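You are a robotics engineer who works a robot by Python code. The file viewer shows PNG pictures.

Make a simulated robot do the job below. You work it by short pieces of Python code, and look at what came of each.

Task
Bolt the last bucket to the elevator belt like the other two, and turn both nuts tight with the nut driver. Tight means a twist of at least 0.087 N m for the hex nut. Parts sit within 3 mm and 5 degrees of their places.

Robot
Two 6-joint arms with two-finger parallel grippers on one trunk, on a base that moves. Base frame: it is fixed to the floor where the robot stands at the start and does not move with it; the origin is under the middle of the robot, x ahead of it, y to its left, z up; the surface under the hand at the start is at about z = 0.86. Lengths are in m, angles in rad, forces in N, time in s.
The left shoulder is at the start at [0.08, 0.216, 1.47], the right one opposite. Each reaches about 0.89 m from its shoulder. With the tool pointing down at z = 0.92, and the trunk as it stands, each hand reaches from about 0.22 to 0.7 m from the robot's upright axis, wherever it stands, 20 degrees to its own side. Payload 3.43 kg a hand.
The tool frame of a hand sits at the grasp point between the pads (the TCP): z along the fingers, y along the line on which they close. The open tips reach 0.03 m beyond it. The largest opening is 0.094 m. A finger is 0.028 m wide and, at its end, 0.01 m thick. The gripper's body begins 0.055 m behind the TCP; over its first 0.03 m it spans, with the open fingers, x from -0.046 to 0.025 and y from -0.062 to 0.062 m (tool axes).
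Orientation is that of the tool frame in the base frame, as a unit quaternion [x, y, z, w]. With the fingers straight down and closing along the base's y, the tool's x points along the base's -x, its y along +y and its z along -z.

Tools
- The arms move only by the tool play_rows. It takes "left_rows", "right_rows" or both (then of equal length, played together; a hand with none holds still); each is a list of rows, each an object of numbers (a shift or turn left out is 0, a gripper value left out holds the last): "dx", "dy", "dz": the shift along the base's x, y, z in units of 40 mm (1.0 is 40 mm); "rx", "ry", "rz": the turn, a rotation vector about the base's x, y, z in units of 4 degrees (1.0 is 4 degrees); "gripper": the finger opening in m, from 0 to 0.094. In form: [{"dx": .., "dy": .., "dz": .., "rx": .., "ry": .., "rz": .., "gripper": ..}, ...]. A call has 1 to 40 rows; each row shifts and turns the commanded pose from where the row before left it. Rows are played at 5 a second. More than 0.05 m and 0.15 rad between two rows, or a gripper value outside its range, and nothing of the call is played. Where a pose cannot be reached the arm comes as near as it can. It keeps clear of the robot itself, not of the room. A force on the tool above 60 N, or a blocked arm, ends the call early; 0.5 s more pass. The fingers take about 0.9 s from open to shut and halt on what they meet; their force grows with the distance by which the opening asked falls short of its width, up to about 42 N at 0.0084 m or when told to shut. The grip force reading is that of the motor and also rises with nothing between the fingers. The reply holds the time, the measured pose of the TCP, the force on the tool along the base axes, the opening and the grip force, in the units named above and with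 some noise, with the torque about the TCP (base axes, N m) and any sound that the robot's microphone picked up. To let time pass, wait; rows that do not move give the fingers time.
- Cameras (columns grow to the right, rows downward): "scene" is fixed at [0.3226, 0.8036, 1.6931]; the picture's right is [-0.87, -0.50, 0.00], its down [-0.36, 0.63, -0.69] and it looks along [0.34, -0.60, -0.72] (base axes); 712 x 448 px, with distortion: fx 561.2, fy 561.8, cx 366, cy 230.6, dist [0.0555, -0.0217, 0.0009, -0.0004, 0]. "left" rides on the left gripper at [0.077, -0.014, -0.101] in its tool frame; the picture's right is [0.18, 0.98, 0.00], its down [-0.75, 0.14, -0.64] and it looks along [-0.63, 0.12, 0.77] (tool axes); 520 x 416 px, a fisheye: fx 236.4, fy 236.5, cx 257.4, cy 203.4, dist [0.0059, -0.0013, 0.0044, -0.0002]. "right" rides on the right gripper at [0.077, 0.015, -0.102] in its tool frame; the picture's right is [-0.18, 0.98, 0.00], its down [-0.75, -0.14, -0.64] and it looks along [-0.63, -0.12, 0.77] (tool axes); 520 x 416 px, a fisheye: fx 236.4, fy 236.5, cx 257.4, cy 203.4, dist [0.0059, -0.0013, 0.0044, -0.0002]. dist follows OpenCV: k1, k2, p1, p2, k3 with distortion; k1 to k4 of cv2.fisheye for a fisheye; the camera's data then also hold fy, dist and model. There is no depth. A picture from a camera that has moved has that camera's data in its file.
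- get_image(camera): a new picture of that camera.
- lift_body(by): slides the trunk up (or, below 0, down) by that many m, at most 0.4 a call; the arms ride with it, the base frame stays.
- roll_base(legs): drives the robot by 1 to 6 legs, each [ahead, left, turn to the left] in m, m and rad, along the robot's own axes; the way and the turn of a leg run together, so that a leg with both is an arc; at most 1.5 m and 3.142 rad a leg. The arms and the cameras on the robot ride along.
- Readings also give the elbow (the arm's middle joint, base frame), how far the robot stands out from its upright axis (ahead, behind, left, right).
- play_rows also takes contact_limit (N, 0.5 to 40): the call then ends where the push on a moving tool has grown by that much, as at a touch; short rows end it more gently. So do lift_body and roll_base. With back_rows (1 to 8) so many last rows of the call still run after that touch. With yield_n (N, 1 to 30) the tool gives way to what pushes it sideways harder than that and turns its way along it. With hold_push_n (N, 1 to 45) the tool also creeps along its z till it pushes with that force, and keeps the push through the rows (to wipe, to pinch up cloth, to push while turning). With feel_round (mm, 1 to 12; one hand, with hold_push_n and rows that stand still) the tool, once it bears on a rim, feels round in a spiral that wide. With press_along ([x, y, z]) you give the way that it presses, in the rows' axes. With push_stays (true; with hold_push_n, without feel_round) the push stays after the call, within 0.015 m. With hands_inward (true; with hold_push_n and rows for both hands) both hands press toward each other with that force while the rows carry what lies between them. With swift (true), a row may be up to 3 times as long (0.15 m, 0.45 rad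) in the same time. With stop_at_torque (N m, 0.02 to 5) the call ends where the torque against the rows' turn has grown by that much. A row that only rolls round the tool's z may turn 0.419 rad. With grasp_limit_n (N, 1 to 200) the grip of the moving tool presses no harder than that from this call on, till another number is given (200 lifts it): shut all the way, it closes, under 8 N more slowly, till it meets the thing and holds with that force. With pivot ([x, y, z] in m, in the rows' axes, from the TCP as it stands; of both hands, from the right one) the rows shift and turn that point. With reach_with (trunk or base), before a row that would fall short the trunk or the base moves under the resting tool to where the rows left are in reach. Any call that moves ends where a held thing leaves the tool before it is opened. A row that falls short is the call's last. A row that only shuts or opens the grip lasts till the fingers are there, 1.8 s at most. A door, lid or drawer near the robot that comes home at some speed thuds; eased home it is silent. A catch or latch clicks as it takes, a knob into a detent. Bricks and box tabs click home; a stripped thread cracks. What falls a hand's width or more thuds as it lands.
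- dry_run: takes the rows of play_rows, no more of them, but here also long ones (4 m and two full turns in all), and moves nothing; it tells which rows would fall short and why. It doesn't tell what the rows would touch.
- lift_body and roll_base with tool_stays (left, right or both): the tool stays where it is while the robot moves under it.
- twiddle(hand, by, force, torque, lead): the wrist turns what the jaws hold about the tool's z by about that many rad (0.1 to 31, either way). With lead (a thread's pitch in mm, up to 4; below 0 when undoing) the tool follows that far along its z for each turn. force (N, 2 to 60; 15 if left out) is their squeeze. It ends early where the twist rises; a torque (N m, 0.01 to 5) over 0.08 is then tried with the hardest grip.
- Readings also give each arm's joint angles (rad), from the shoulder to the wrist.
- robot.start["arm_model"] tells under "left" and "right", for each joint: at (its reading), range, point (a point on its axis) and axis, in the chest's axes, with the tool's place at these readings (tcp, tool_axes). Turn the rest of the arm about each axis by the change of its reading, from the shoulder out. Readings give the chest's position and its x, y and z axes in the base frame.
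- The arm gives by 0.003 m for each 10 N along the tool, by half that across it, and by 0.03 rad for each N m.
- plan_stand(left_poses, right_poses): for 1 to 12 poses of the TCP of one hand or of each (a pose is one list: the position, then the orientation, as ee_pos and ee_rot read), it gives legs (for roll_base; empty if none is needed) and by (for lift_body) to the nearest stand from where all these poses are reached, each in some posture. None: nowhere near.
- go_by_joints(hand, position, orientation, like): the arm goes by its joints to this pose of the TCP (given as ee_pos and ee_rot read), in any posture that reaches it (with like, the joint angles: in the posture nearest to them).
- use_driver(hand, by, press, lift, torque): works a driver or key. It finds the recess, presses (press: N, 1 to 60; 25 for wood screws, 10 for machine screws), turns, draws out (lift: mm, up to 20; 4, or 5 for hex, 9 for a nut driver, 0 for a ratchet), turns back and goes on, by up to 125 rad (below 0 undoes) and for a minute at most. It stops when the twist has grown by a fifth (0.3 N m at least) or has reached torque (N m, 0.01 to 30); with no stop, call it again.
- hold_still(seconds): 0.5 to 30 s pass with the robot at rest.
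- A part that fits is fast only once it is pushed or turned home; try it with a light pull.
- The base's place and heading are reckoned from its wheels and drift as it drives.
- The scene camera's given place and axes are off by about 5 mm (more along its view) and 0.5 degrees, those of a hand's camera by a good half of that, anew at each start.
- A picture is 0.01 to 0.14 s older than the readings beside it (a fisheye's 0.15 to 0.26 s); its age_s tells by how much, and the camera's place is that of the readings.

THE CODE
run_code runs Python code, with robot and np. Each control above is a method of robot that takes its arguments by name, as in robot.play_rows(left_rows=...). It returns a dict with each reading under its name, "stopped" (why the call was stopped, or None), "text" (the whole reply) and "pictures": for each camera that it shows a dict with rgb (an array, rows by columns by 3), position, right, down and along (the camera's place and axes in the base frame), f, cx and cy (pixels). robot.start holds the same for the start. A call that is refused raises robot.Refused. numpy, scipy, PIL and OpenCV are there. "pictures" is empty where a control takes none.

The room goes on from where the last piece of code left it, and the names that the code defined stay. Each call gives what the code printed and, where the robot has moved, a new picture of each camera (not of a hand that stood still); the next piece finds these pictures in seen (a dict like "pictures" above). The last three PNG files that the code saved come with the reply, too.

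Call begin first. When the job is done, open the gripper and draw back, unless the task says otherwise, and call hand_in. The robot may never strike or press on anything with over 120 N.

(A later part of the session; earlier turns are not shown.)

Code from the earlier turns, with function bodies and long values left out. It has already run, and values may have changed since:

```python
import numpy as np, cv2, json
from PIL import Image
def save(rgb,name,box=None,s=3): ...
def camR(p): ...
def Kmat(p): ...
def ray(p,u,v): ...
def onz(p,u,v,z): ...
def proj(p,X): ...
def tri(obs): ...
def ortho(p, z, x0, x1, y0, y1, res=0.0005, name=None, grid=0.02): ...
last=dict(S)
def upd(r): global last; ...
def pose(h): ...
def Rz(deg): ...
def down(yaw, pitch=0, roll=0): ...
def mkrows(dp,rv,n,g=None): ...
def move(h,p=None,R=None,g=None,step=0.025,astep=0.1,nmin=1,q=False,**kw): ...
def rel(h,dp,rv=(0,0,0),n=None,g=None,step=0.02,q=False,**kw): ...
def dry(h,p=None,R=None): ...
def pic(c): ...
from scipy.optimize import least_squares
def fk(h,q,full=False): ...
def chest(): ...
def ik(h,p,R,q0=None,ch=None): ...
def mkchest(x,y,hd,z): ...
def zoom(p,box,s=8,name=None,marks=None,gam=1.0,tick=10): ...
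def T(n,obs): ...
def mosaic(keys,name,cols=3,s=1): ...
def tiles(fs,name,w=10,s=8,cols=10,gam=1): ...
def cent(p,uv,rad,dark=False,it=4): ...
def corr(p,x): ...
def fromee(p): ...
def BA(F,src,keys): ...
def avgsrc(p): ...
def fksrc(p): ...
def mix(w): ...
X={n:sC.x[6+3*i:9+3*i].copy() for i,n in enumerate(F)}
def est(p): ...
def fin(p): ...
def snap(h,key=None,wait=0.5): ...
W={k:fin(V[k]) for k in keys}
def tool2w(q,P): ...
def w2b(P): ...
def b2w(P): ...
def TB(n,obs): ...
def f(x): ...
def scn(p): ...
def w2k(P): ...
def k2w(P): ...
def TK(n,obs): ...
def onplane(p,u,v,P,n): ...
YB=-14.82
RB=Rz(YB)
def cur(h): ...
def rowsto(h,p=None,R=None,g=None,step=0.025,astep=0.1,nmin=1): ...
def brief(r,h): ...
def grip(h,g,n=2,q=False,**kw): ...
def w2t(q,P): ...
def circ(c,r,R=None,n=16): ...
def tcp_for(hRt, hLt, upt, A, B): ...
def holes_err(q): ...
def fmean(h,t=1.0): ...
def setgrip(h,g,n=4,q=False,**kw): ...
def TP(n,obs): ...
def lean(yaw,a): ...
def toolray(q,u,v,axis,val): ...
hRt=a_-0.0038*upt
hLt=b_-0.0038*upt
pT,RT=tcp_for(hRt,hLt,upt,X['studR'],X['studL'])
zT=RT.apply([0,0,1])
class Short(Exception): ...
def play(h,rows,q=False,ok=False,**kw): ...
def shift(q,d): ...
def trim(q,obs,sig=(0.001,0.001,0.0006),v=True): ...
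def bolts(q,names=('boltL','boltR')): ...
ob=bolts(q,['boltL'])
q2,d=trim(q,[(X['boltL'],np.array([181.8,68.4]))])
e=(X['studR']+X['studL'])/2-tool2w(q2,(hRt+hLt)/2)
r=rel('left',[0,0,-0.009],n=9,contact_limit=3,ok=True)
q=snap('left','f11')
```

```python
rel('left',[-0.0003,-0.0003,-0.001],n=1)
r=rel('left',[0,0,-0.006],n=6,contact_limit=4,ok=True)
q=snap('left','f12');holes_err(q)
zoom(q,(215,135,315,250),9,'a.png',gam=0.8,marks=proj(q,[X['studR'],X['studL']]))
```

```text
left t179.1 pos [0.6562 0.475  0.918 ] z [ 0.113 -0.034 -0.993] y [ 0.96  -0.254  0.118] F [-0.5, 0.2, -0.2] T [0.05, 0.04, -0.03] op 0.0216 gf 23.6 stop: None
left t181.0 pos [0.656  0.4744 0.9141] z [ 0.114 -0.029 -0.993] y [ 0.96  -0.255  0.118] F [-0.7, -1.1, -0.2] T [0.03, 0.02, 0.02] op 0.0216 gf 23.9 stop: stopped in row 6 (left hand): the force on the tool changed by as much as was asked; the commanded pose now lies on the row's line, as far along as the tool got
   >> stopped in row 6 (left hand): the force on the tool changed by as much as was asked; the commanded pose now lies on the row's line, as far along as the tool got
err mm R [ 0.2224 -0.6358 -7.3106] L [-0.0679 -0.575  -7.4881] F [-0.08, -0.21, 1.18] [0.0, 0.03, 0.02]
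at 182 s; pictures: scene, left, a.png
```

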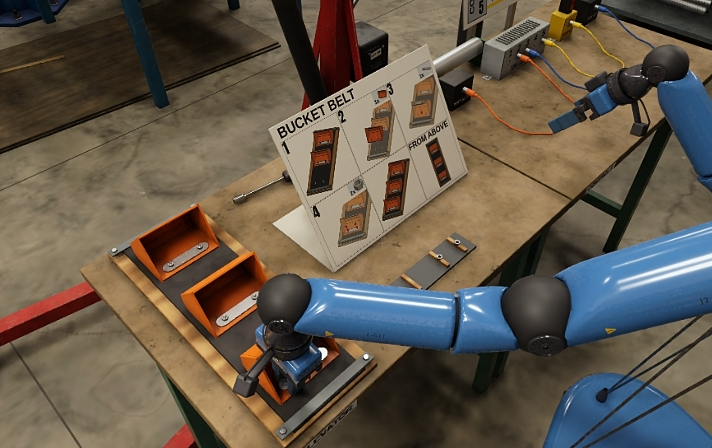

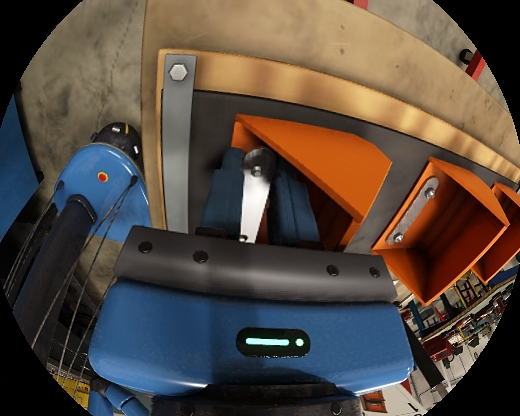

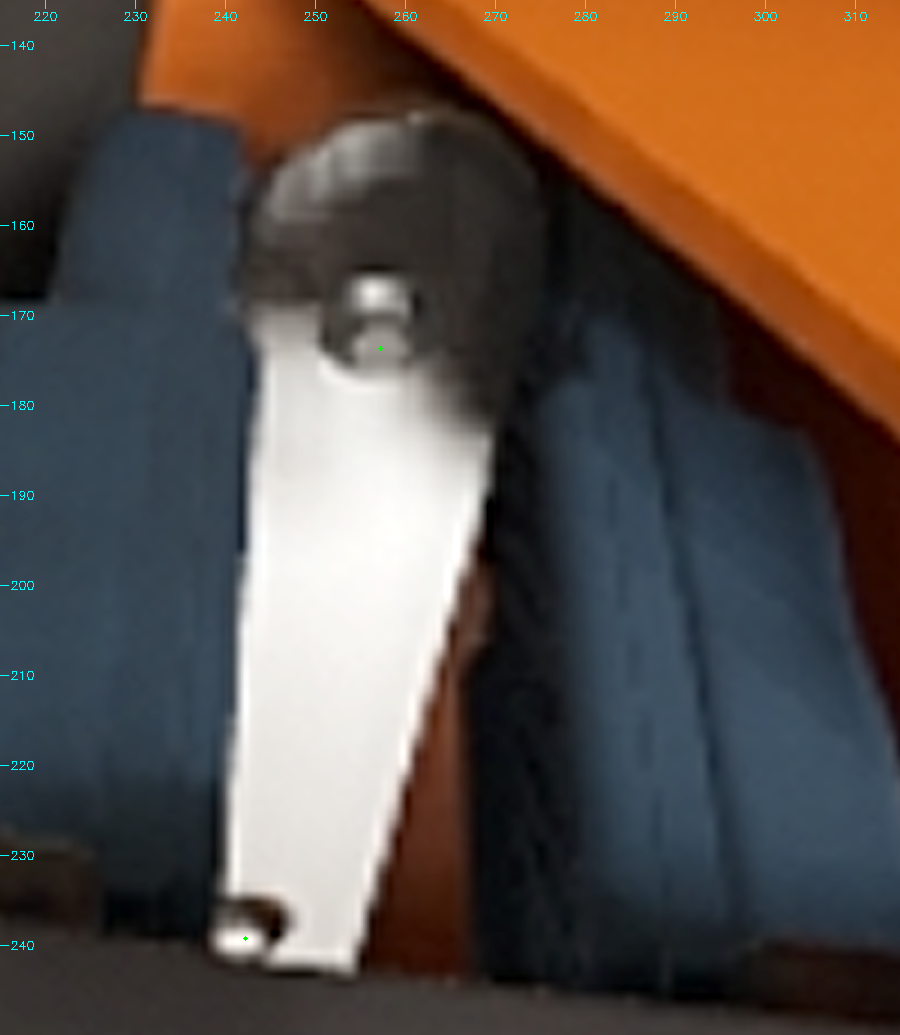

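```python
rel('left',[0,0,0.0006],n=1)
setgrip('left',0.0262,4)
q=snap('left','f13');holes_err(q)
p_,R_=cur('left')
rel('left',R_.apply([0,0,-0.016]),n=5,contact_limit=5)
rel('left',R_.apply([0,0,-0.05])+RB.apply([-0.02,0,0]),n=6,contact_limit=6)
move('left',b2w([-0.05,0.0,0.97]),down(YB,22),g=0.094,astep=0.14)
q=snap('left','f14')
zoom(q,(160,70,360,250),6,'a.png',gam=0.8,marks=proj(q,[X['studR'],X['studL']]))
zoom(W['f13'],(215,135,315,250),7,'b.png',gam=0.8)
```

```text
left t181.8 pos [0.6563 0.4745 0.9145] z [ 0.115 -0.029 -0.993] y [ 0.96  -0.255  0.118] F [-0.4, -1.1, -0.6] T [0.0, -0.01, 0.0] op 0.0216 gf 23.3 stop: None
left t183.2 pos [0.6553 0.4745 0.9148] z [ 0.114 -0.029 -0.993] y [ 0.96  -0.254  0.118] F [-0.09, 0.07, -0.4] T [0.02, 0.01, 0.0] op 0.0267 gf 0.1 stop: None
err mm R [-0.6316 -1.1032 -6.0435] L [-0.951  -1.0425 -6.2814] F [-0.06, -0.16, 0.09] [0.02, 0.01, 0.01]
left t185.2 pos [0.6532 0.4749 0.9306] z [ 0.114 -0.03  -0.993] y [ 0.96  -0.255  0.118] F [1.1, 0.1, -0.6] T [0.0, 0.0, 0.01] op 0.0267 gf 0.2 stop: None
left t187.9 pos [0.6285 0.4805 0.9804] z [ 0.114 -0.03  -0.993] y [ 0.96  -0.255  0.118] F [-0.2, 0.0, -0.1] T [0.01, 0.01, -0.02] op 0.0267 gf 0.0 stop: None
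left t190.8 pos [0.6038 0.4594 0.9704] z [ 0.363 -0.1   -0.926] y [ 0.262  0.965 -0.001] F [-0.5, -0.8, -0.5] T [0.03, -0.02, 0.02] op 0.0935 gf 0.1 stop: None
at 191 s; pictures: scene, left, a.png, b.png
```

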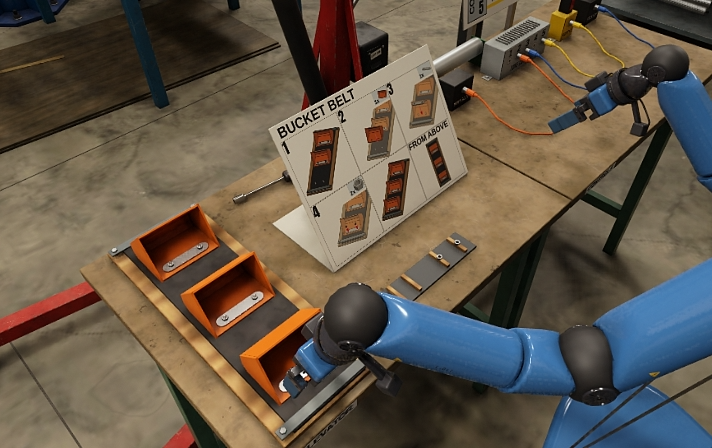

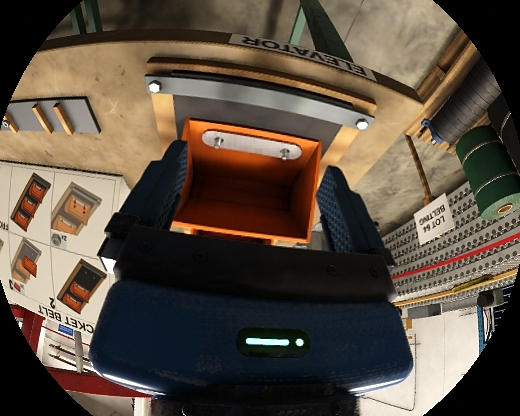

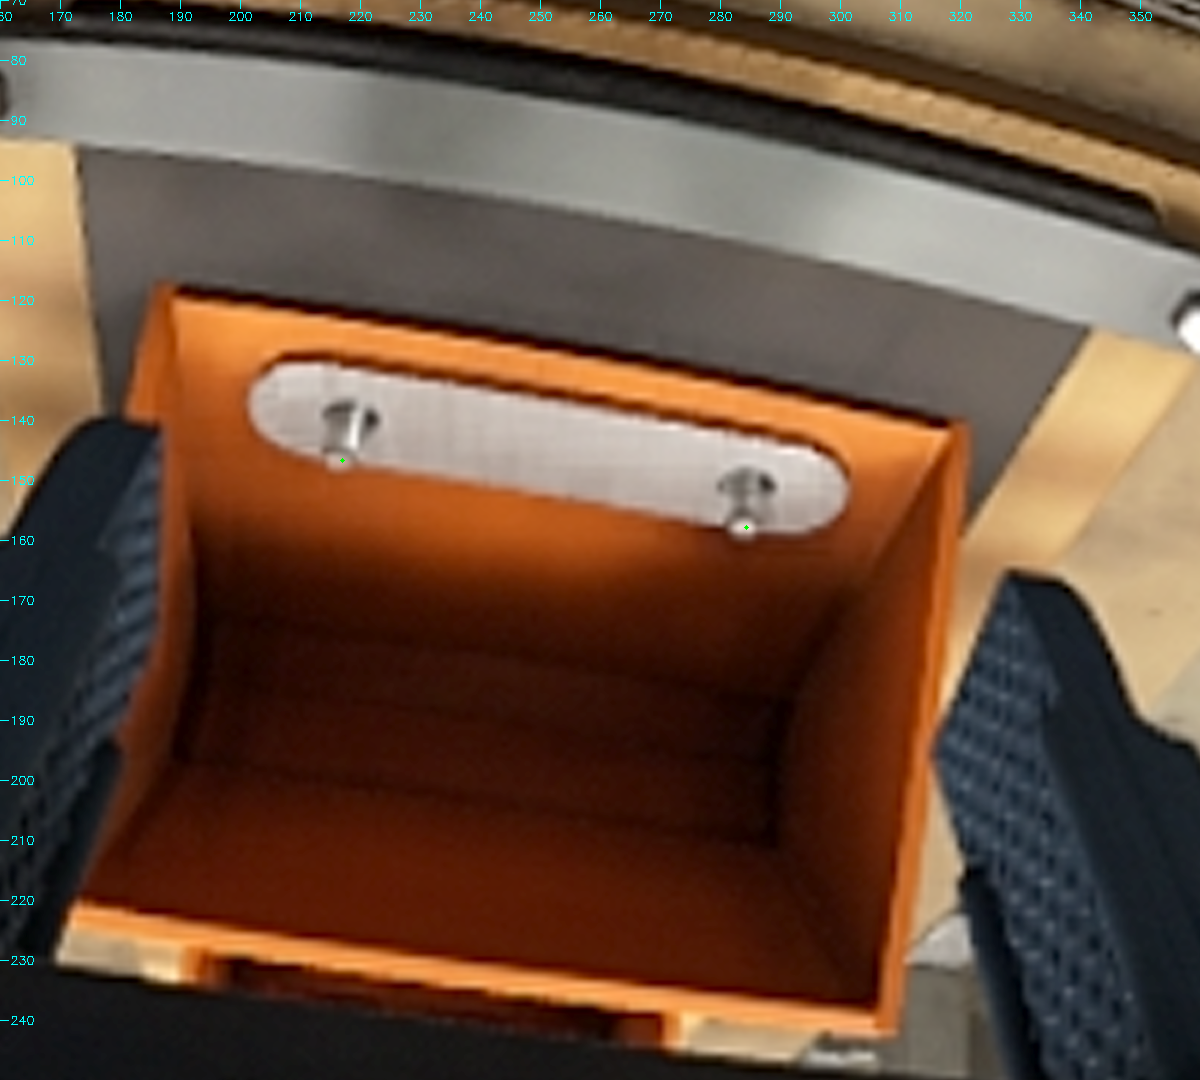

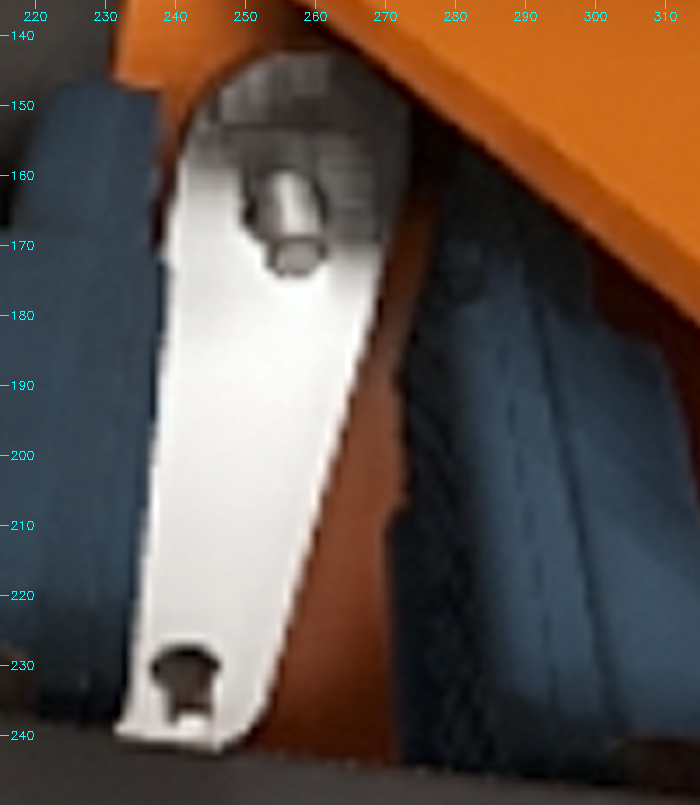

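```python
def dryok(h,p=None,R=None):
    r=robot.dry_run(**{h+'_rows':rowsto(h,p,R,None,0.045,0.14)});ok='every row is in reach' in r['text']
    if not ok: print(r['text'])
    return ok
move('left',[0.56,0.30,0.98],down(YB,22))
r=upd(robot.lift_body(by=0.06,tool_stays='left'));brief(r,'left');brief(r,'right')
move('left',[0.565,0.09,0.93],down(YB,15))
q=snap('left','g0')
move('left',[0.575,0.085,0.915],down(YB-45,4))
q=snap('left','g1')
def orthoC(q,c,half=0.012,res=0.00005,yaw=0):
    n=int(2*half/res);a=(half-np.arange(n)*res)
    Vv,U=np.meshgrid(a,a)
    P=np.array(c)+Rz(yaw).apply(np.stack([U.ravel(),Vv.ravel(),0*U.ravel()],1))
    uv=proj(q,P).astype(np.float32)
    im=np.ascontiguousarray(cv2.remap(q['rgb'],uv[:,0].reshape(n,n),uv[:,1].reshape(n,n),cv2.INTER_CUBIC))
    cv2.drawMarker(im,(n//2,n//2),(0,255,0),cv2.MARKER_CROSS,10,1)
    return im
mosaic([orthoC(W[k],X[n],0.01,yaw=YB) for n in ['nutA','nutB'] for k in ['g0','g1','r4']],'a.png',3)
```

```text
left t193.1 pos [0.5611 0.2992 0.9799] z [ 0.361 -0.092 -0.928] y [0.253 0.968 0.003] F [-0.4, 0.3, -0.9] T [0.0, 0.01, -0.02] op 0.0935 gf 0.1 stop: None
left t194.6 pos [0.5612 0.2999 0.9796] z [ 0.361 -0.093 -0.928] y [0.254 0.967 0.002] F [-1.0, -0.5, 0.4] T [-0.01, -0.05, -0.03] op 0.0935 gf 0.1 stop: None
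right t194.6 pos [ 0.45   -0.2993  1.0702] z [ 0.618 -0.163 -0.769] y [0.255 0.967 0.001] F [-0.2, 1.1, 0.5] T [-0.01, -0.01, -0.02] op 0.0938 gf 0.1 stop: None
left t196.9 pos [0.564  0.0892 0.9306] z [ 0.253 -0.064 -0.965] y [0.253 0.967 0.002] F [-0.1, -0.9, -0.6] T [-0.02, -0.02, 0.01] op 0.0935 gf 0.1 stop: None
left t199.6 pos [0.5754 0.0849 0.9143] z [ 0.032 -0.059 -0.998] y [ 0.865  0.501 -0.001] F [0.0, 0.5, -0.2] T [0.0, 0.04, 0.0] op 0.0935 gf 0.1 stop: None
at 200 s; pictures: scene, right, left, a.png
```

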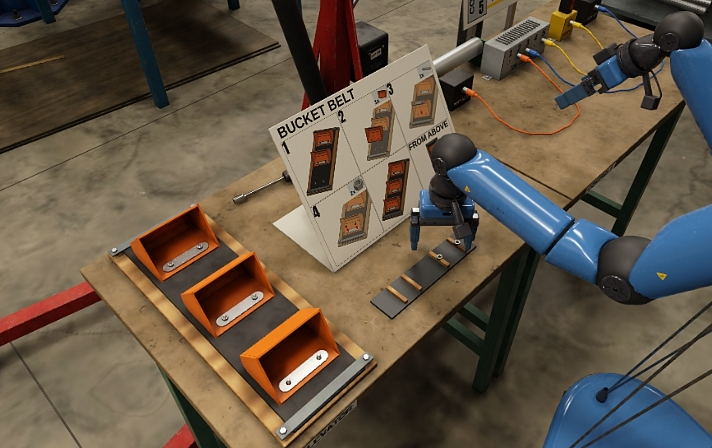

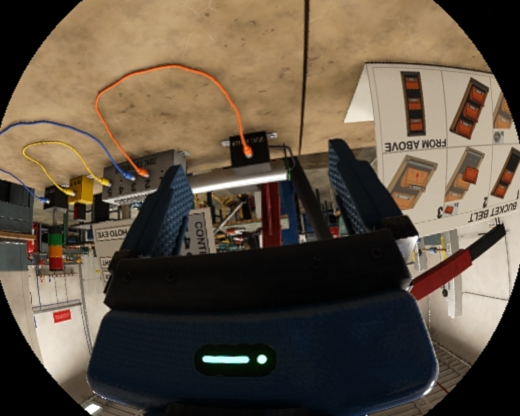

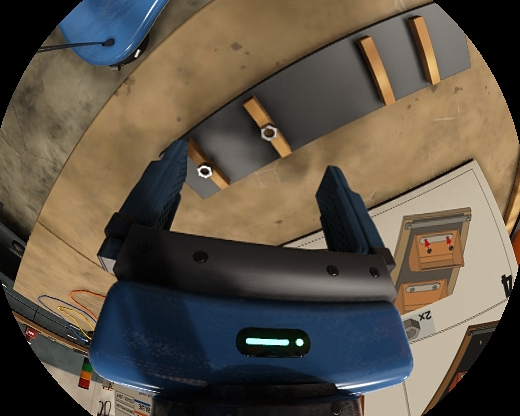

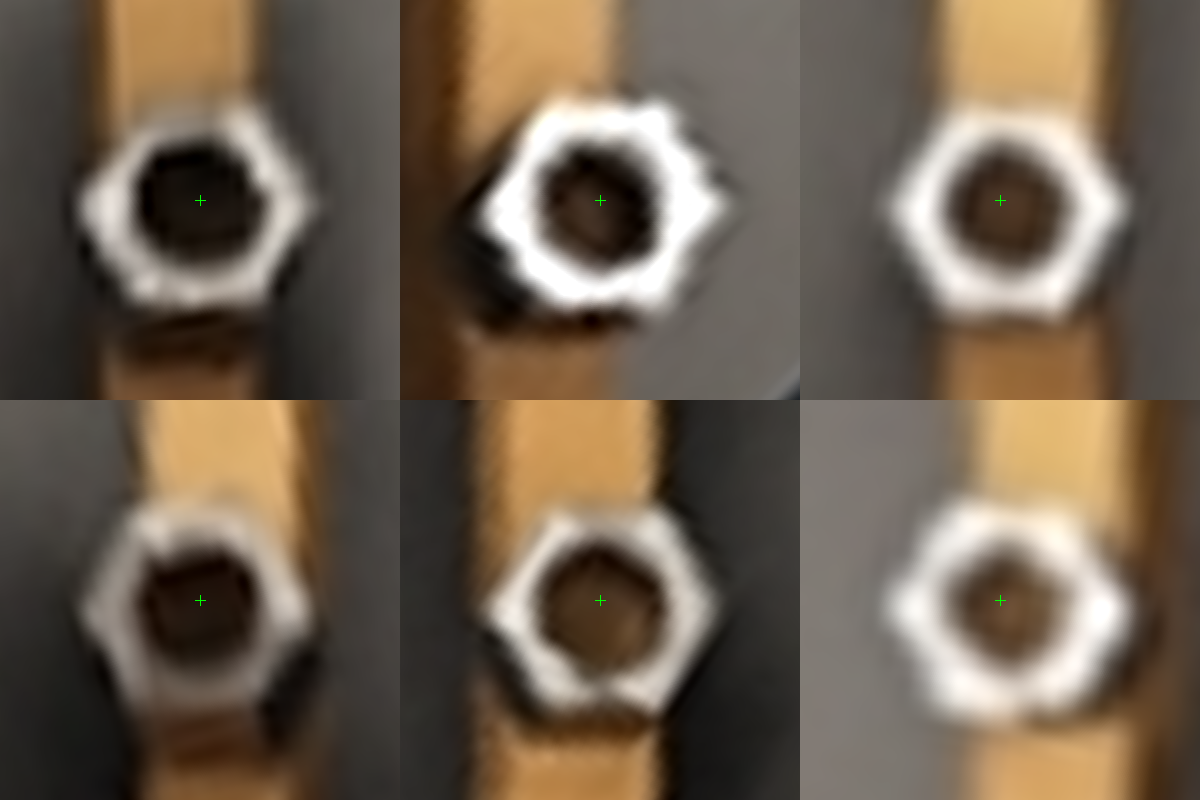

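```python
for n in ['nutA','nutB']: X[n]=X[n]+RB.apply([-0.0004,0,0])
PIT=4
def nutpose(c,yaw,ztip):
    # tool pose with the fingertip centre line through vertical axis c at the nut; ztip = height of the fingertip centre
    R=down(yaw,PIT);z=R.apply([0,0,1])
    return np.array([c[0],c[1],ztip+0.002])-0.028*z,R
pN,RN=nutpose(X['nutB'],YB-30,0.8738)
move('left',pN+[0,0,0.015],RN,g=0.018,astep=0.1)
move('left',pN+[0,0,0.006],RN,step=0.004)
q=snap('left','g2');print('nut in tool',w2t(q,X['nutB'])*1000)
zoom(q,(220,130,300,200),12,'a.png',gam=0.7,marks=proj(q,[X['nutB']]))
```

```text
left t201.1 pos [0.5651 0.1086 0.9188] z [ 0.049 -0.05  -0.998] y [ 0.705  0.709 -0.001] F [0.7, 0.6, 0.4] T [-0.02, -0.03, 0.0] op 0.0758 gf 0.0 stop: None
left t202.6 pos [0.5642 0.1095 0.9098] z [ 0.048 -0.05  -0.998] y [ 0.705  0.71  -0.002] F [-0.6, 0.1, 0.1] T [0.03, 0.01, 0.04] op 0.0274 gf 0.0 stop: None
nut in tool [-0.3621  0.1457 31.688 ]
at 203 s; pictures: scene, left, a.png
```

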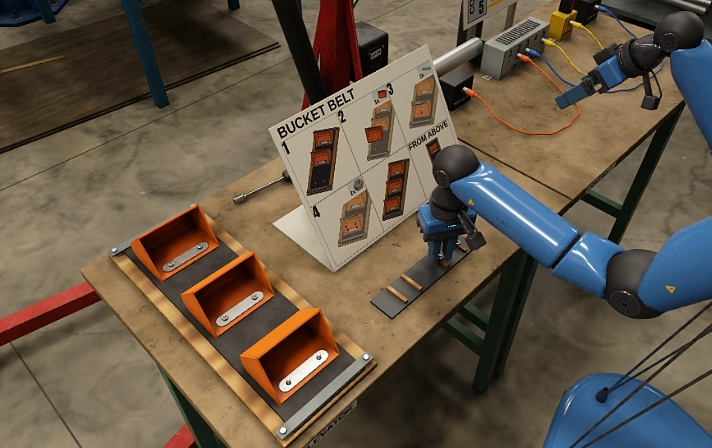

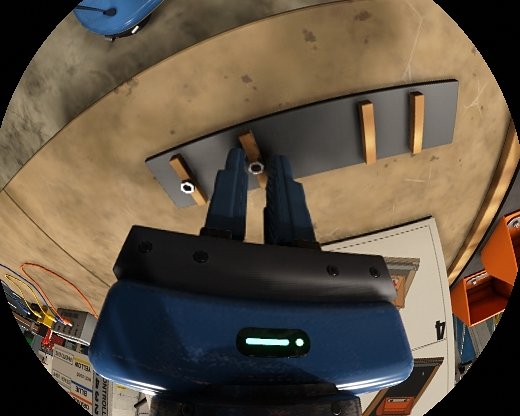

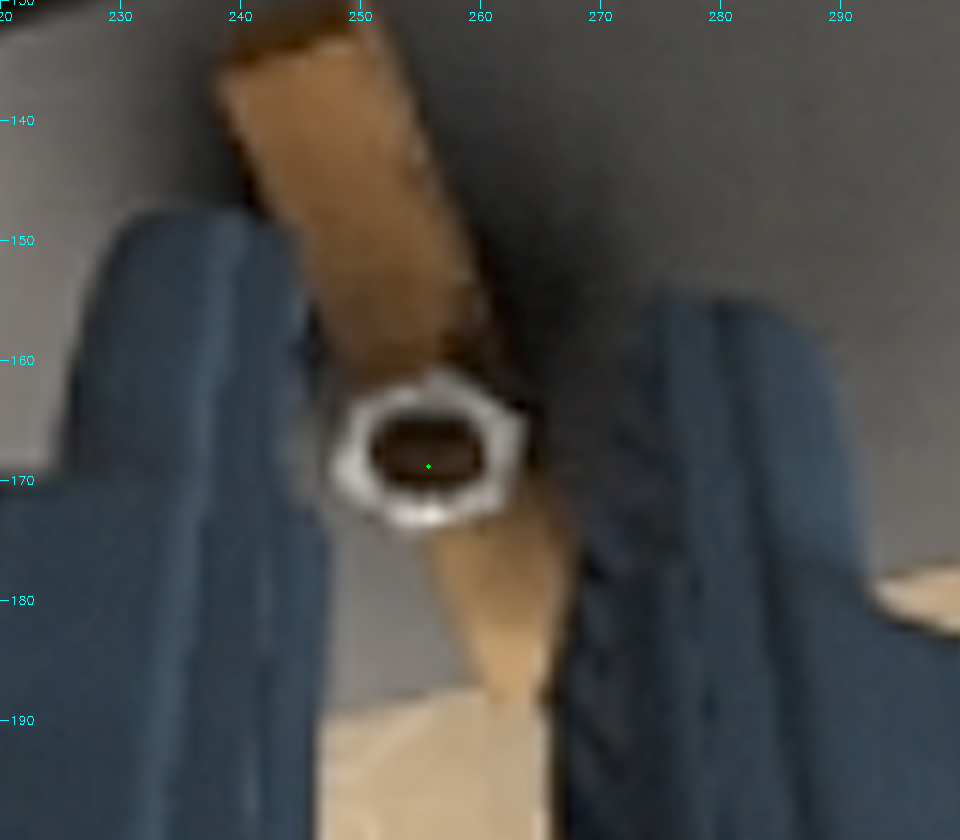

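```python
r=rel('left',[0,0,-0.010],n=14,contact_limit=2,ok=True)
q=snap('left','g3');print('tip z',tool2w(q,[0,0,0.03])[2],'F',last['left_mean force'],'nut in tool',w2t(q,X['nutB'])*1000)
zoom(q,(220,130,300,200),12,'a.png',gam=0.7,marks=proj(q,[X['nutB']]))
```

```text
left t205.7 pos [0.5647 0.1092 0.9048] z [ 0.045 -0.05  -0.998] y [ 0.705  0.709 -0.004] F [-1.0, 0.4, 0.7] T [0.0, 0.02, 0.03] op 0.0176 gf 0.0 stop: stopped in row 10 (left hand): the force on the tool changed by as much as was asked; the commanded pose now lies on the row's line, as far along as the tool got
   >> stopped in row 10 (left hand): the force on the tool changed by as much as was asked; the commanded pose now lies on the row's line, as far along as the tool got
tip z 0.8751445497109398 F [0.01, -0.23, 0.79] nut in tool [-0.5113  0.0036 27.4471]
at 206 s; pictures: scene, left, a.png
```

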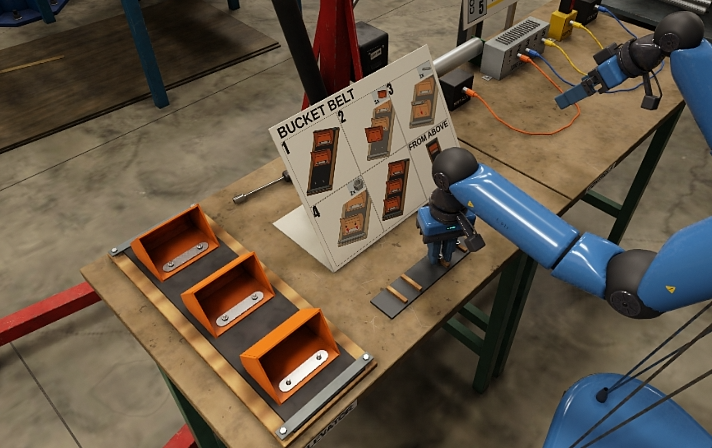

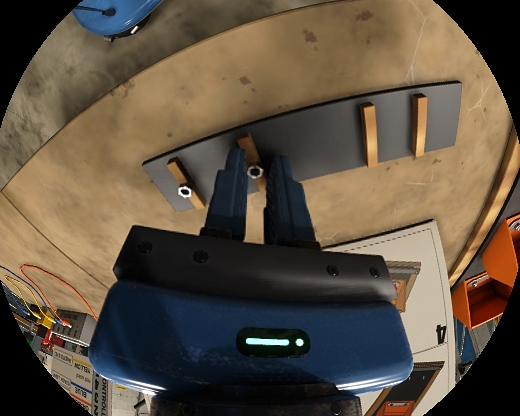

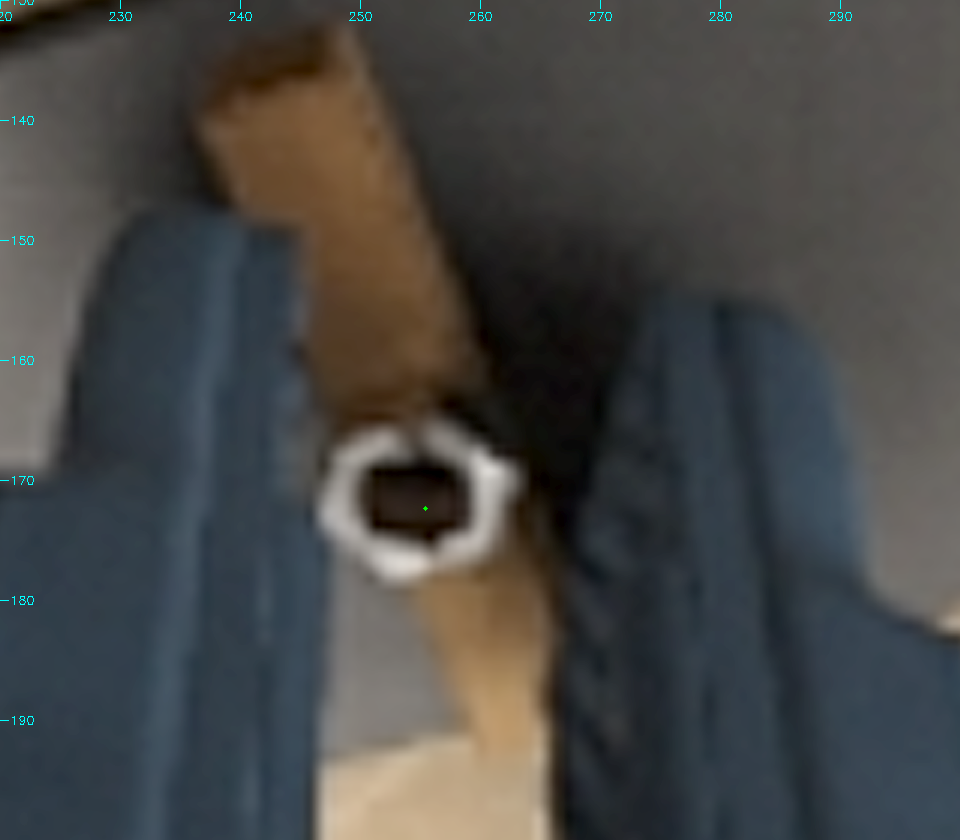

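```python
for i in range(2):
    rel('left',[0,0,-0.0005],n=1,q=True)
    f_=fmean('left');p_,R_=cur('left');print(f_,last['left_wrist_torque'],(p_+R_.apply([0,0,0.03]))[2])
    if f_[2]>2: break
```

```text
[-0.18  0.39  0.59] [0.04, 0.03, -0.04] 0.8749190032666241
[1.52 0.98 3.12] [0.03, 0.01, -0.03] 0.8751452889529207
at 209 s; pictures: scene
```

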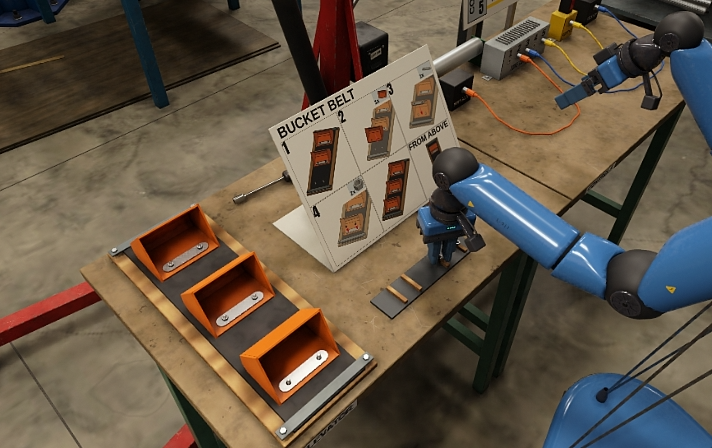

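```python
rel('left',[0,0,0.001],n=1,q=True);print(fmean('left'))
setgrip('left',0.0,5,grasp_limit_n=20)
q=snap('left','g4');print('tip z',tool2w(q,[0,0,0.03])[2],'F',last['left_mean force'],'nut in tool',w2t(q,X['nutB'])*1000)
rel('left',[0,0,0.02],n=5)
q=snap('left','g5')
Image.fromarray(np.hstack([zoom(W[k],(230,140,290,200),12,gam=0.6) for k in ['g4','g5']])).save('a.png')
```

```text
[-0.02  0.44  0.79]
left t212.4 pos [0.5652 0.109  0.905 ] z [ 0.045 -0.049 -0.998] y [ 0.706  0.708 -0.003] F [-0.14, -0.1, 0.89] T [-0.01, 0.04, -0.03] op 0.0092 gf 24.7 stop: None
tip z 0.87528928449259 F [-0.49, -0.19, 1.06] nut in tool [-0.2362 -0.0694 27.5732]
left t214.2 pos [0.5642 0.1095 0.9255] z [ 0.047 -0.049 -0.998] y [ 0.706  0.708 -0.002] F [-0.1, -0.5, -0.2] T [-0.01, 0.01, -0.03] op 0.0092 gf 24.1 stop: None
at 215 s; pictures: scene, left, a.png
```

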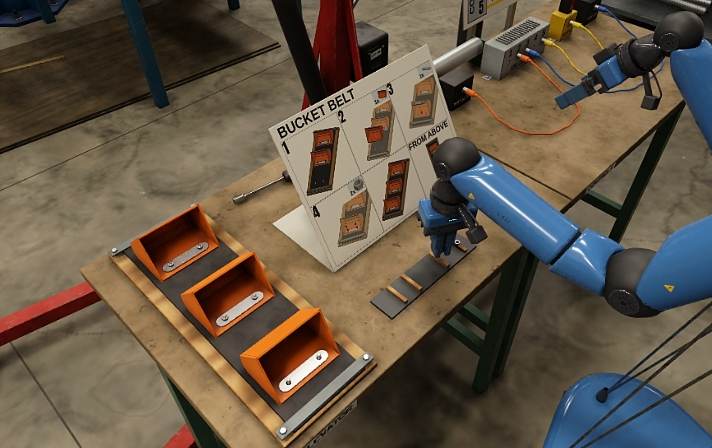

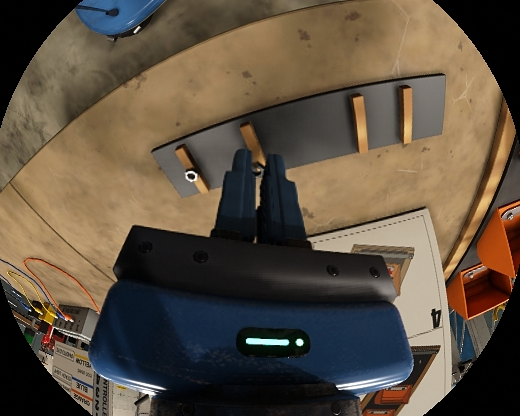

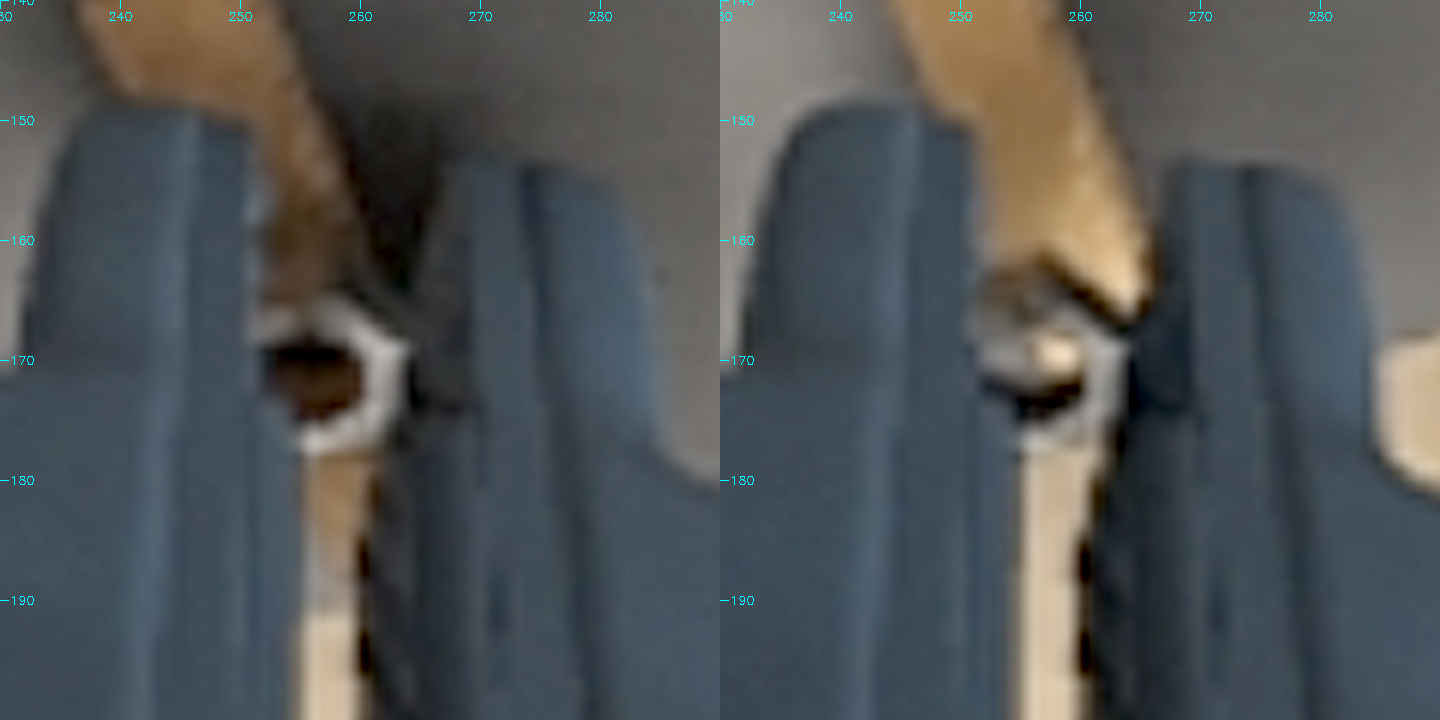

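```python
q=W['g5']
nt=toolray(q,255.8,171.6,2,0.0274);print(nt*1000)
upt=W['g4']['tcp'][1].inv().apply([0,0,1]);print(upt)
NT=np.array([nt[0]*0.5+0.0,0,0.0274]);NB=NT-0.005*upt   # nut top / bottom centre in tool axes
def overstud(S_,phi,gap):
    R=down(YB+phi,PIT);return S_+[0,0,gap]-R.apply(NB),R
rel('left',[0,0,0.05],n=4)
move('left',b2w([-0.075,-0.06,0.98]),down(YB,10),step=0.02)
r=upd(robot.lift_body(by=-0.06,tool_stays='left'));brief(r,'left');brief(r,'right')
p_,R_=overstud(X['studR'],0,0.03)
move('left',p_+RB.apply([-0.012,0,0]),R_,step=0.012)
p_,R_=overstud(X['studR'],0,0.006)
move('left',p_,R_,step=0.005,contact_limit=4)
q=snap('left','g6')
def nuterr(q,S_): 
    e=RB.inv().apply(tool2w(q,NB)-S_)*1000;print('nut bottom - stud tip (mm)',e,'F',RB.inv().apply(last['left_mean force']),'T',last['left_wrist_torque']);return e/1000
nuterr(q,X['studR'])
def studmarks(q): return proj(q,[X['studR'],X['studL'],X['studR']-[0,0,0.0095],X['studL']-[0,0,0.0095],X['boltR'],X['boltL']])
zoom(q,(190,60,400,200),7,'a.png',gam=0.7,marks=studmarks(q))
```

```text
[ 0.1077  0.1506 27.4   ]
[-0.0671 -0.0025 -0.9977]
left t215.9 pos [0.5643 0.1091 0.9745] z [ 0.047 -0.05  -0.998] y [ 0.706  0.708 -0.002] F [1.3, 0.2, 0.2] T [0.03, -0.02, 0.0] op 0.0092 gf 25.0 stop: None
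left t219.4 pos [0.5647 0.4083 0.9811] z [ 0.168 -0.047 -0.985] y [ 0.253  0.967 -0.002] F [0.0, 0.4, -0.3] T [0.01, -0.03, 0.02] op 0.0092 gf 24.5 stop: None
left t220.9 pos [0.5652 0.4072 0.9809] z [ 0.169 -0.042 -0.985] y [0.253 0.967 0.002] F [0.7, 0.0, -0.5] T [0.02, -0.01, -0.02] op 0.0092 gf 24.1 stop: None
right t220.9 pos [ 0.4502 -0.3004  1.0105] z [ 0.619 -0.164 -0.768] y [ 0.256  0.967 -0.001] F [-0.6, -0.4, -0.1] T [0.01, 0.01, -0.01] op 0.0938 gf 0.2 stop: None
left t223.2 pos [0.6308 0.419  0.9582] z [ 0.073 -0.019 -0.997] y [0.254 0.967 0.   ] F [0.3, -1.1, -0.3] T [-0.01, 0.03, -0.01] op 0.0092 gf 24.9 stop: None
left t224.8 pos [0.642  0.4157 0.9325] z [ 0.067 -0.012 -0.998] y [0.256 0.967 0.006] F [0.0, 0.5, -0.4] T [0.0, 0.02, 0.01] op 0.0092 gf 24.2 stop: None
nut bottom - stud tip (mm) [ 0.1073 -0.4256  5.6102] F [ 0.2021 -0.0603  0.03  ] T [-0.03, -0.02, 0.02]
at 225 s; pictures: scene, right, left, a.png
```

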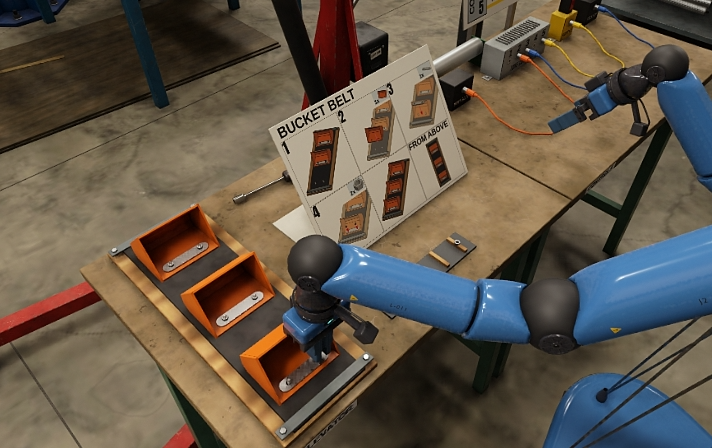

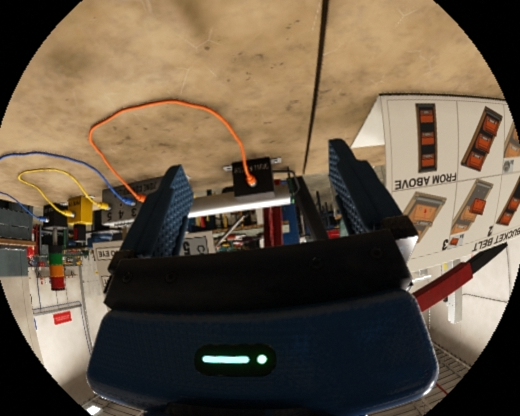

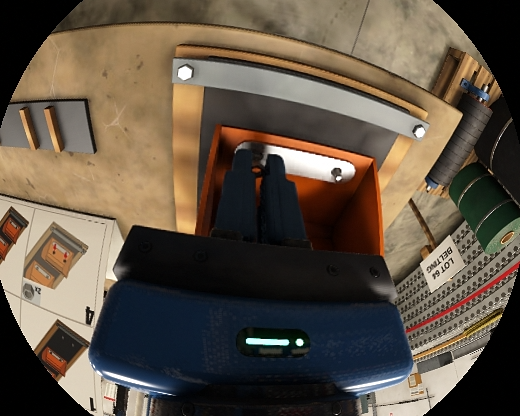

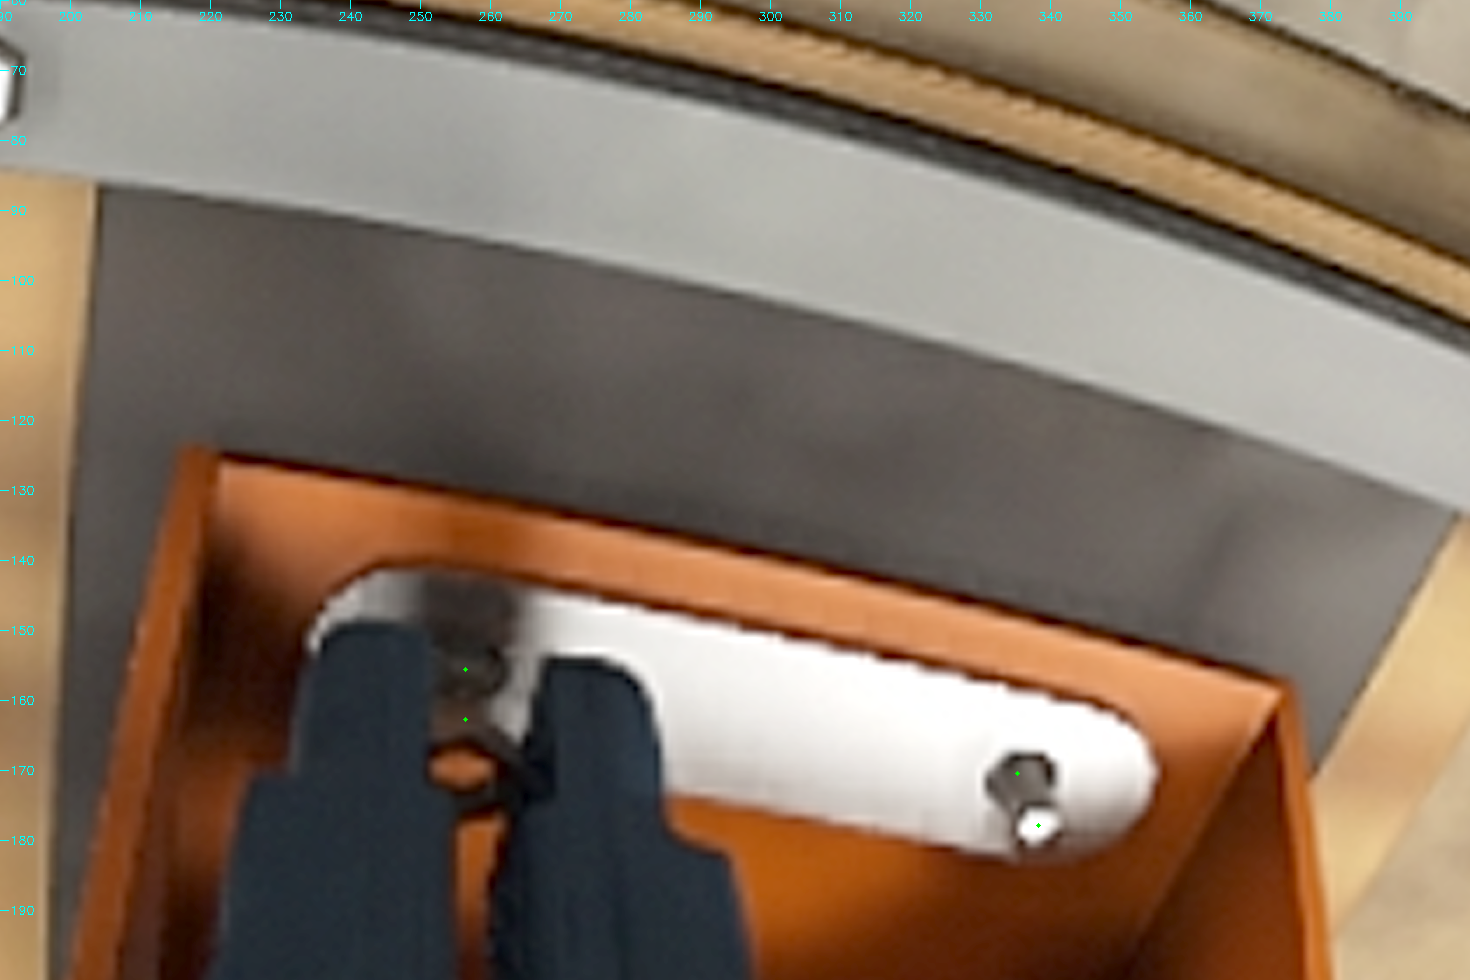

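```python
def turn(deg,dz=0,dxy=(0,0),n=None,h='left',piv=None,**kw):
    p_,R_=cur(h);pv=R_.apply(NB if piv is None else piv)
    n=n or int(np.ceil(abs(deg)/7.5))
    return play(h,mkrows(np.array([dxy[0],dxy[1],dz]),np.array([0,0,np.radians(deg)]),n),pivot=[float(a) for a in pv],**kw)
def phi_now():
    y=cur('left')[1].apply([0,1,0]);return -np.degrees(np.arctan2(y[0],y[1]))-YB
turn(65,dz=-0.002,dxy=RB.apply([0,0.0004,0])[:2],contact_limit=3)
q=snap('left','g7');nuterr(q,X['studR']);print(phi_now())
zoom(q,(200,70,400,230),6,'a.png',gam=0.6,marks=studmarks(q))
```

```text
left t227.9 pos [0.6416 0.4151 0.9301] z [ 0.039  0.046 -0.998] y [-0.764  0.645 -0.   ] F [0.2, -0.6, 0.1] T [0.0, 0.02, 0.0] op 0.0092 gf 24.6 stop: None
nut bottom - stud tip (mm) [-0.8743 -0.324   2.9437] F [ 0.1191 -0.0202  0.05  ] T [-0.02, -0.03, 0.04]
64.61928218497687
at 228 s; pictures: scene, left, a.png
```

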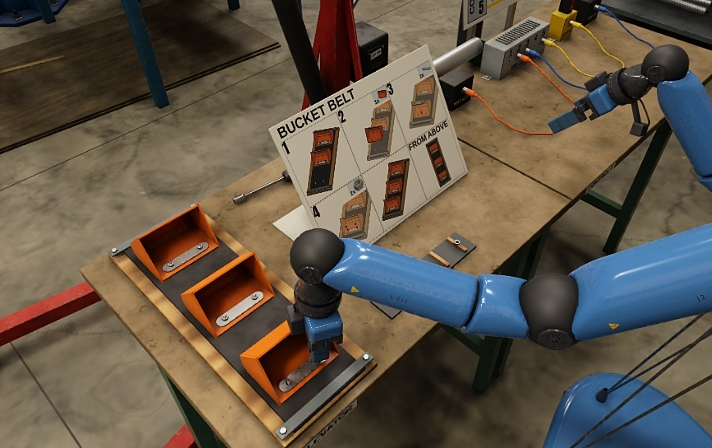

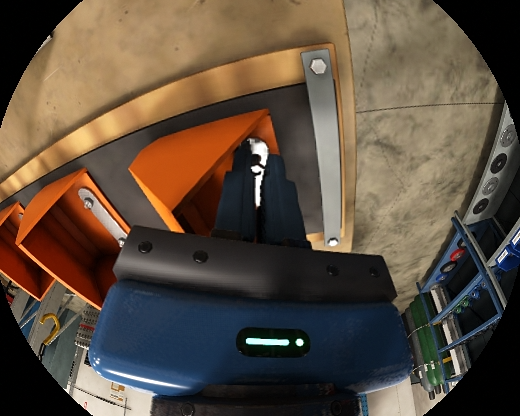

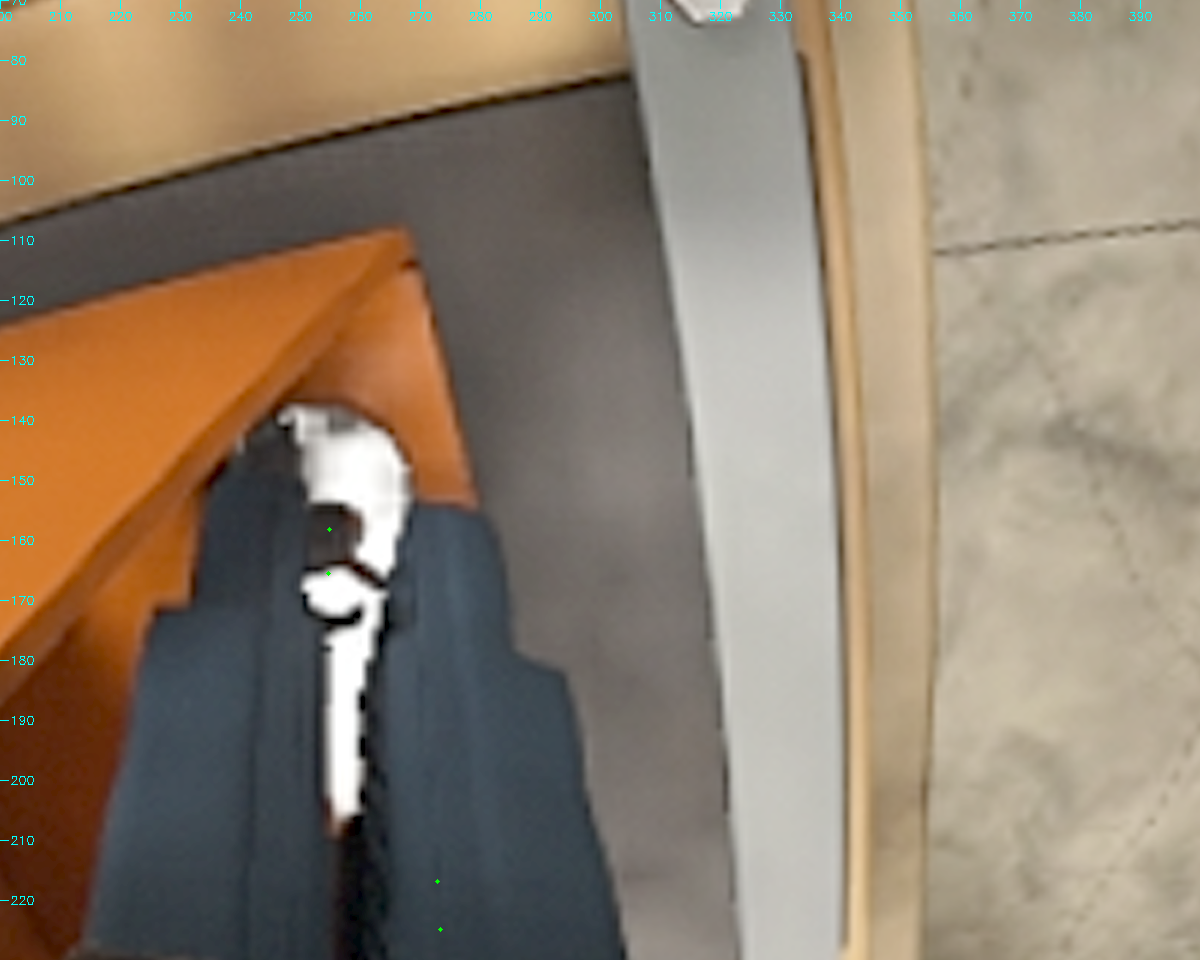

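```python
def hexfit(q,P,af=0.010,v=True):
    # centre of a hex head: best shift for dark outline / edge match in the rectified view
    res=0.0001;half=0.012;im=orthoC2(q,P,half,res).astype(float).mean(2)
    gx=cv2.Sobel(im,cv2.CV_64F,1,0,ksize=5);gy=cv2.Sobel(im,cv2.CV_64F,0,1,ksize=5)
    return im
def orthoC2(q,c,half=0.012,res=0.00005,yaw=0):
    n=int(round(2*half/res));a=(half-np.arange(n)*res)
    Vv,U=np.meshgrid(a,a)
    P=np.array(c)+Rz(yaw).apply(np.stack([U.ravel(),Vv.ravel(),0*U.ravel()],1))
    uv=proj(q,P).astype(np.float32)
    return np.ascontiguousarray(cv2.remap(q['rgb'],uv[:,0].reshape(n,n),uv[:,1].reshape(n,n),cv2.INTER_CUBIC))
def ring(q,P,r=0.0058,half=0.01,lab=''):
    im=orthoC(q,P,half,0.00005,YB);n=im.shape[0]
    cv2.circle(im,(n//2,n//2),int(r/0.00005),(0,255,0),1)
    for k in range(-9,10): cv2.line(im,(n//2+20*k,n-8),(n//2+20*k,n),(0,255,255),1);cv2.line(im,(0,n//2+20*k),(8,n//2+20*k),(0,255,255),1)
    cv2.putText(im,lab,(10,16),0,0.5,(0,255,255),1)
    return im
mosaic([ring(W[k],X[n],lab=k+n) for k in ['g6','g7'] for n in ['boltR','boltL']]+[ring(W['g6'],X['studL'],0.002,lab='studL'),ring(W['g7'],X['studR']-[0,0,0.0095],0.004,lab='studR foot')],'a.png',3)
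```

```text
at 228 s; pictures: a.png
```

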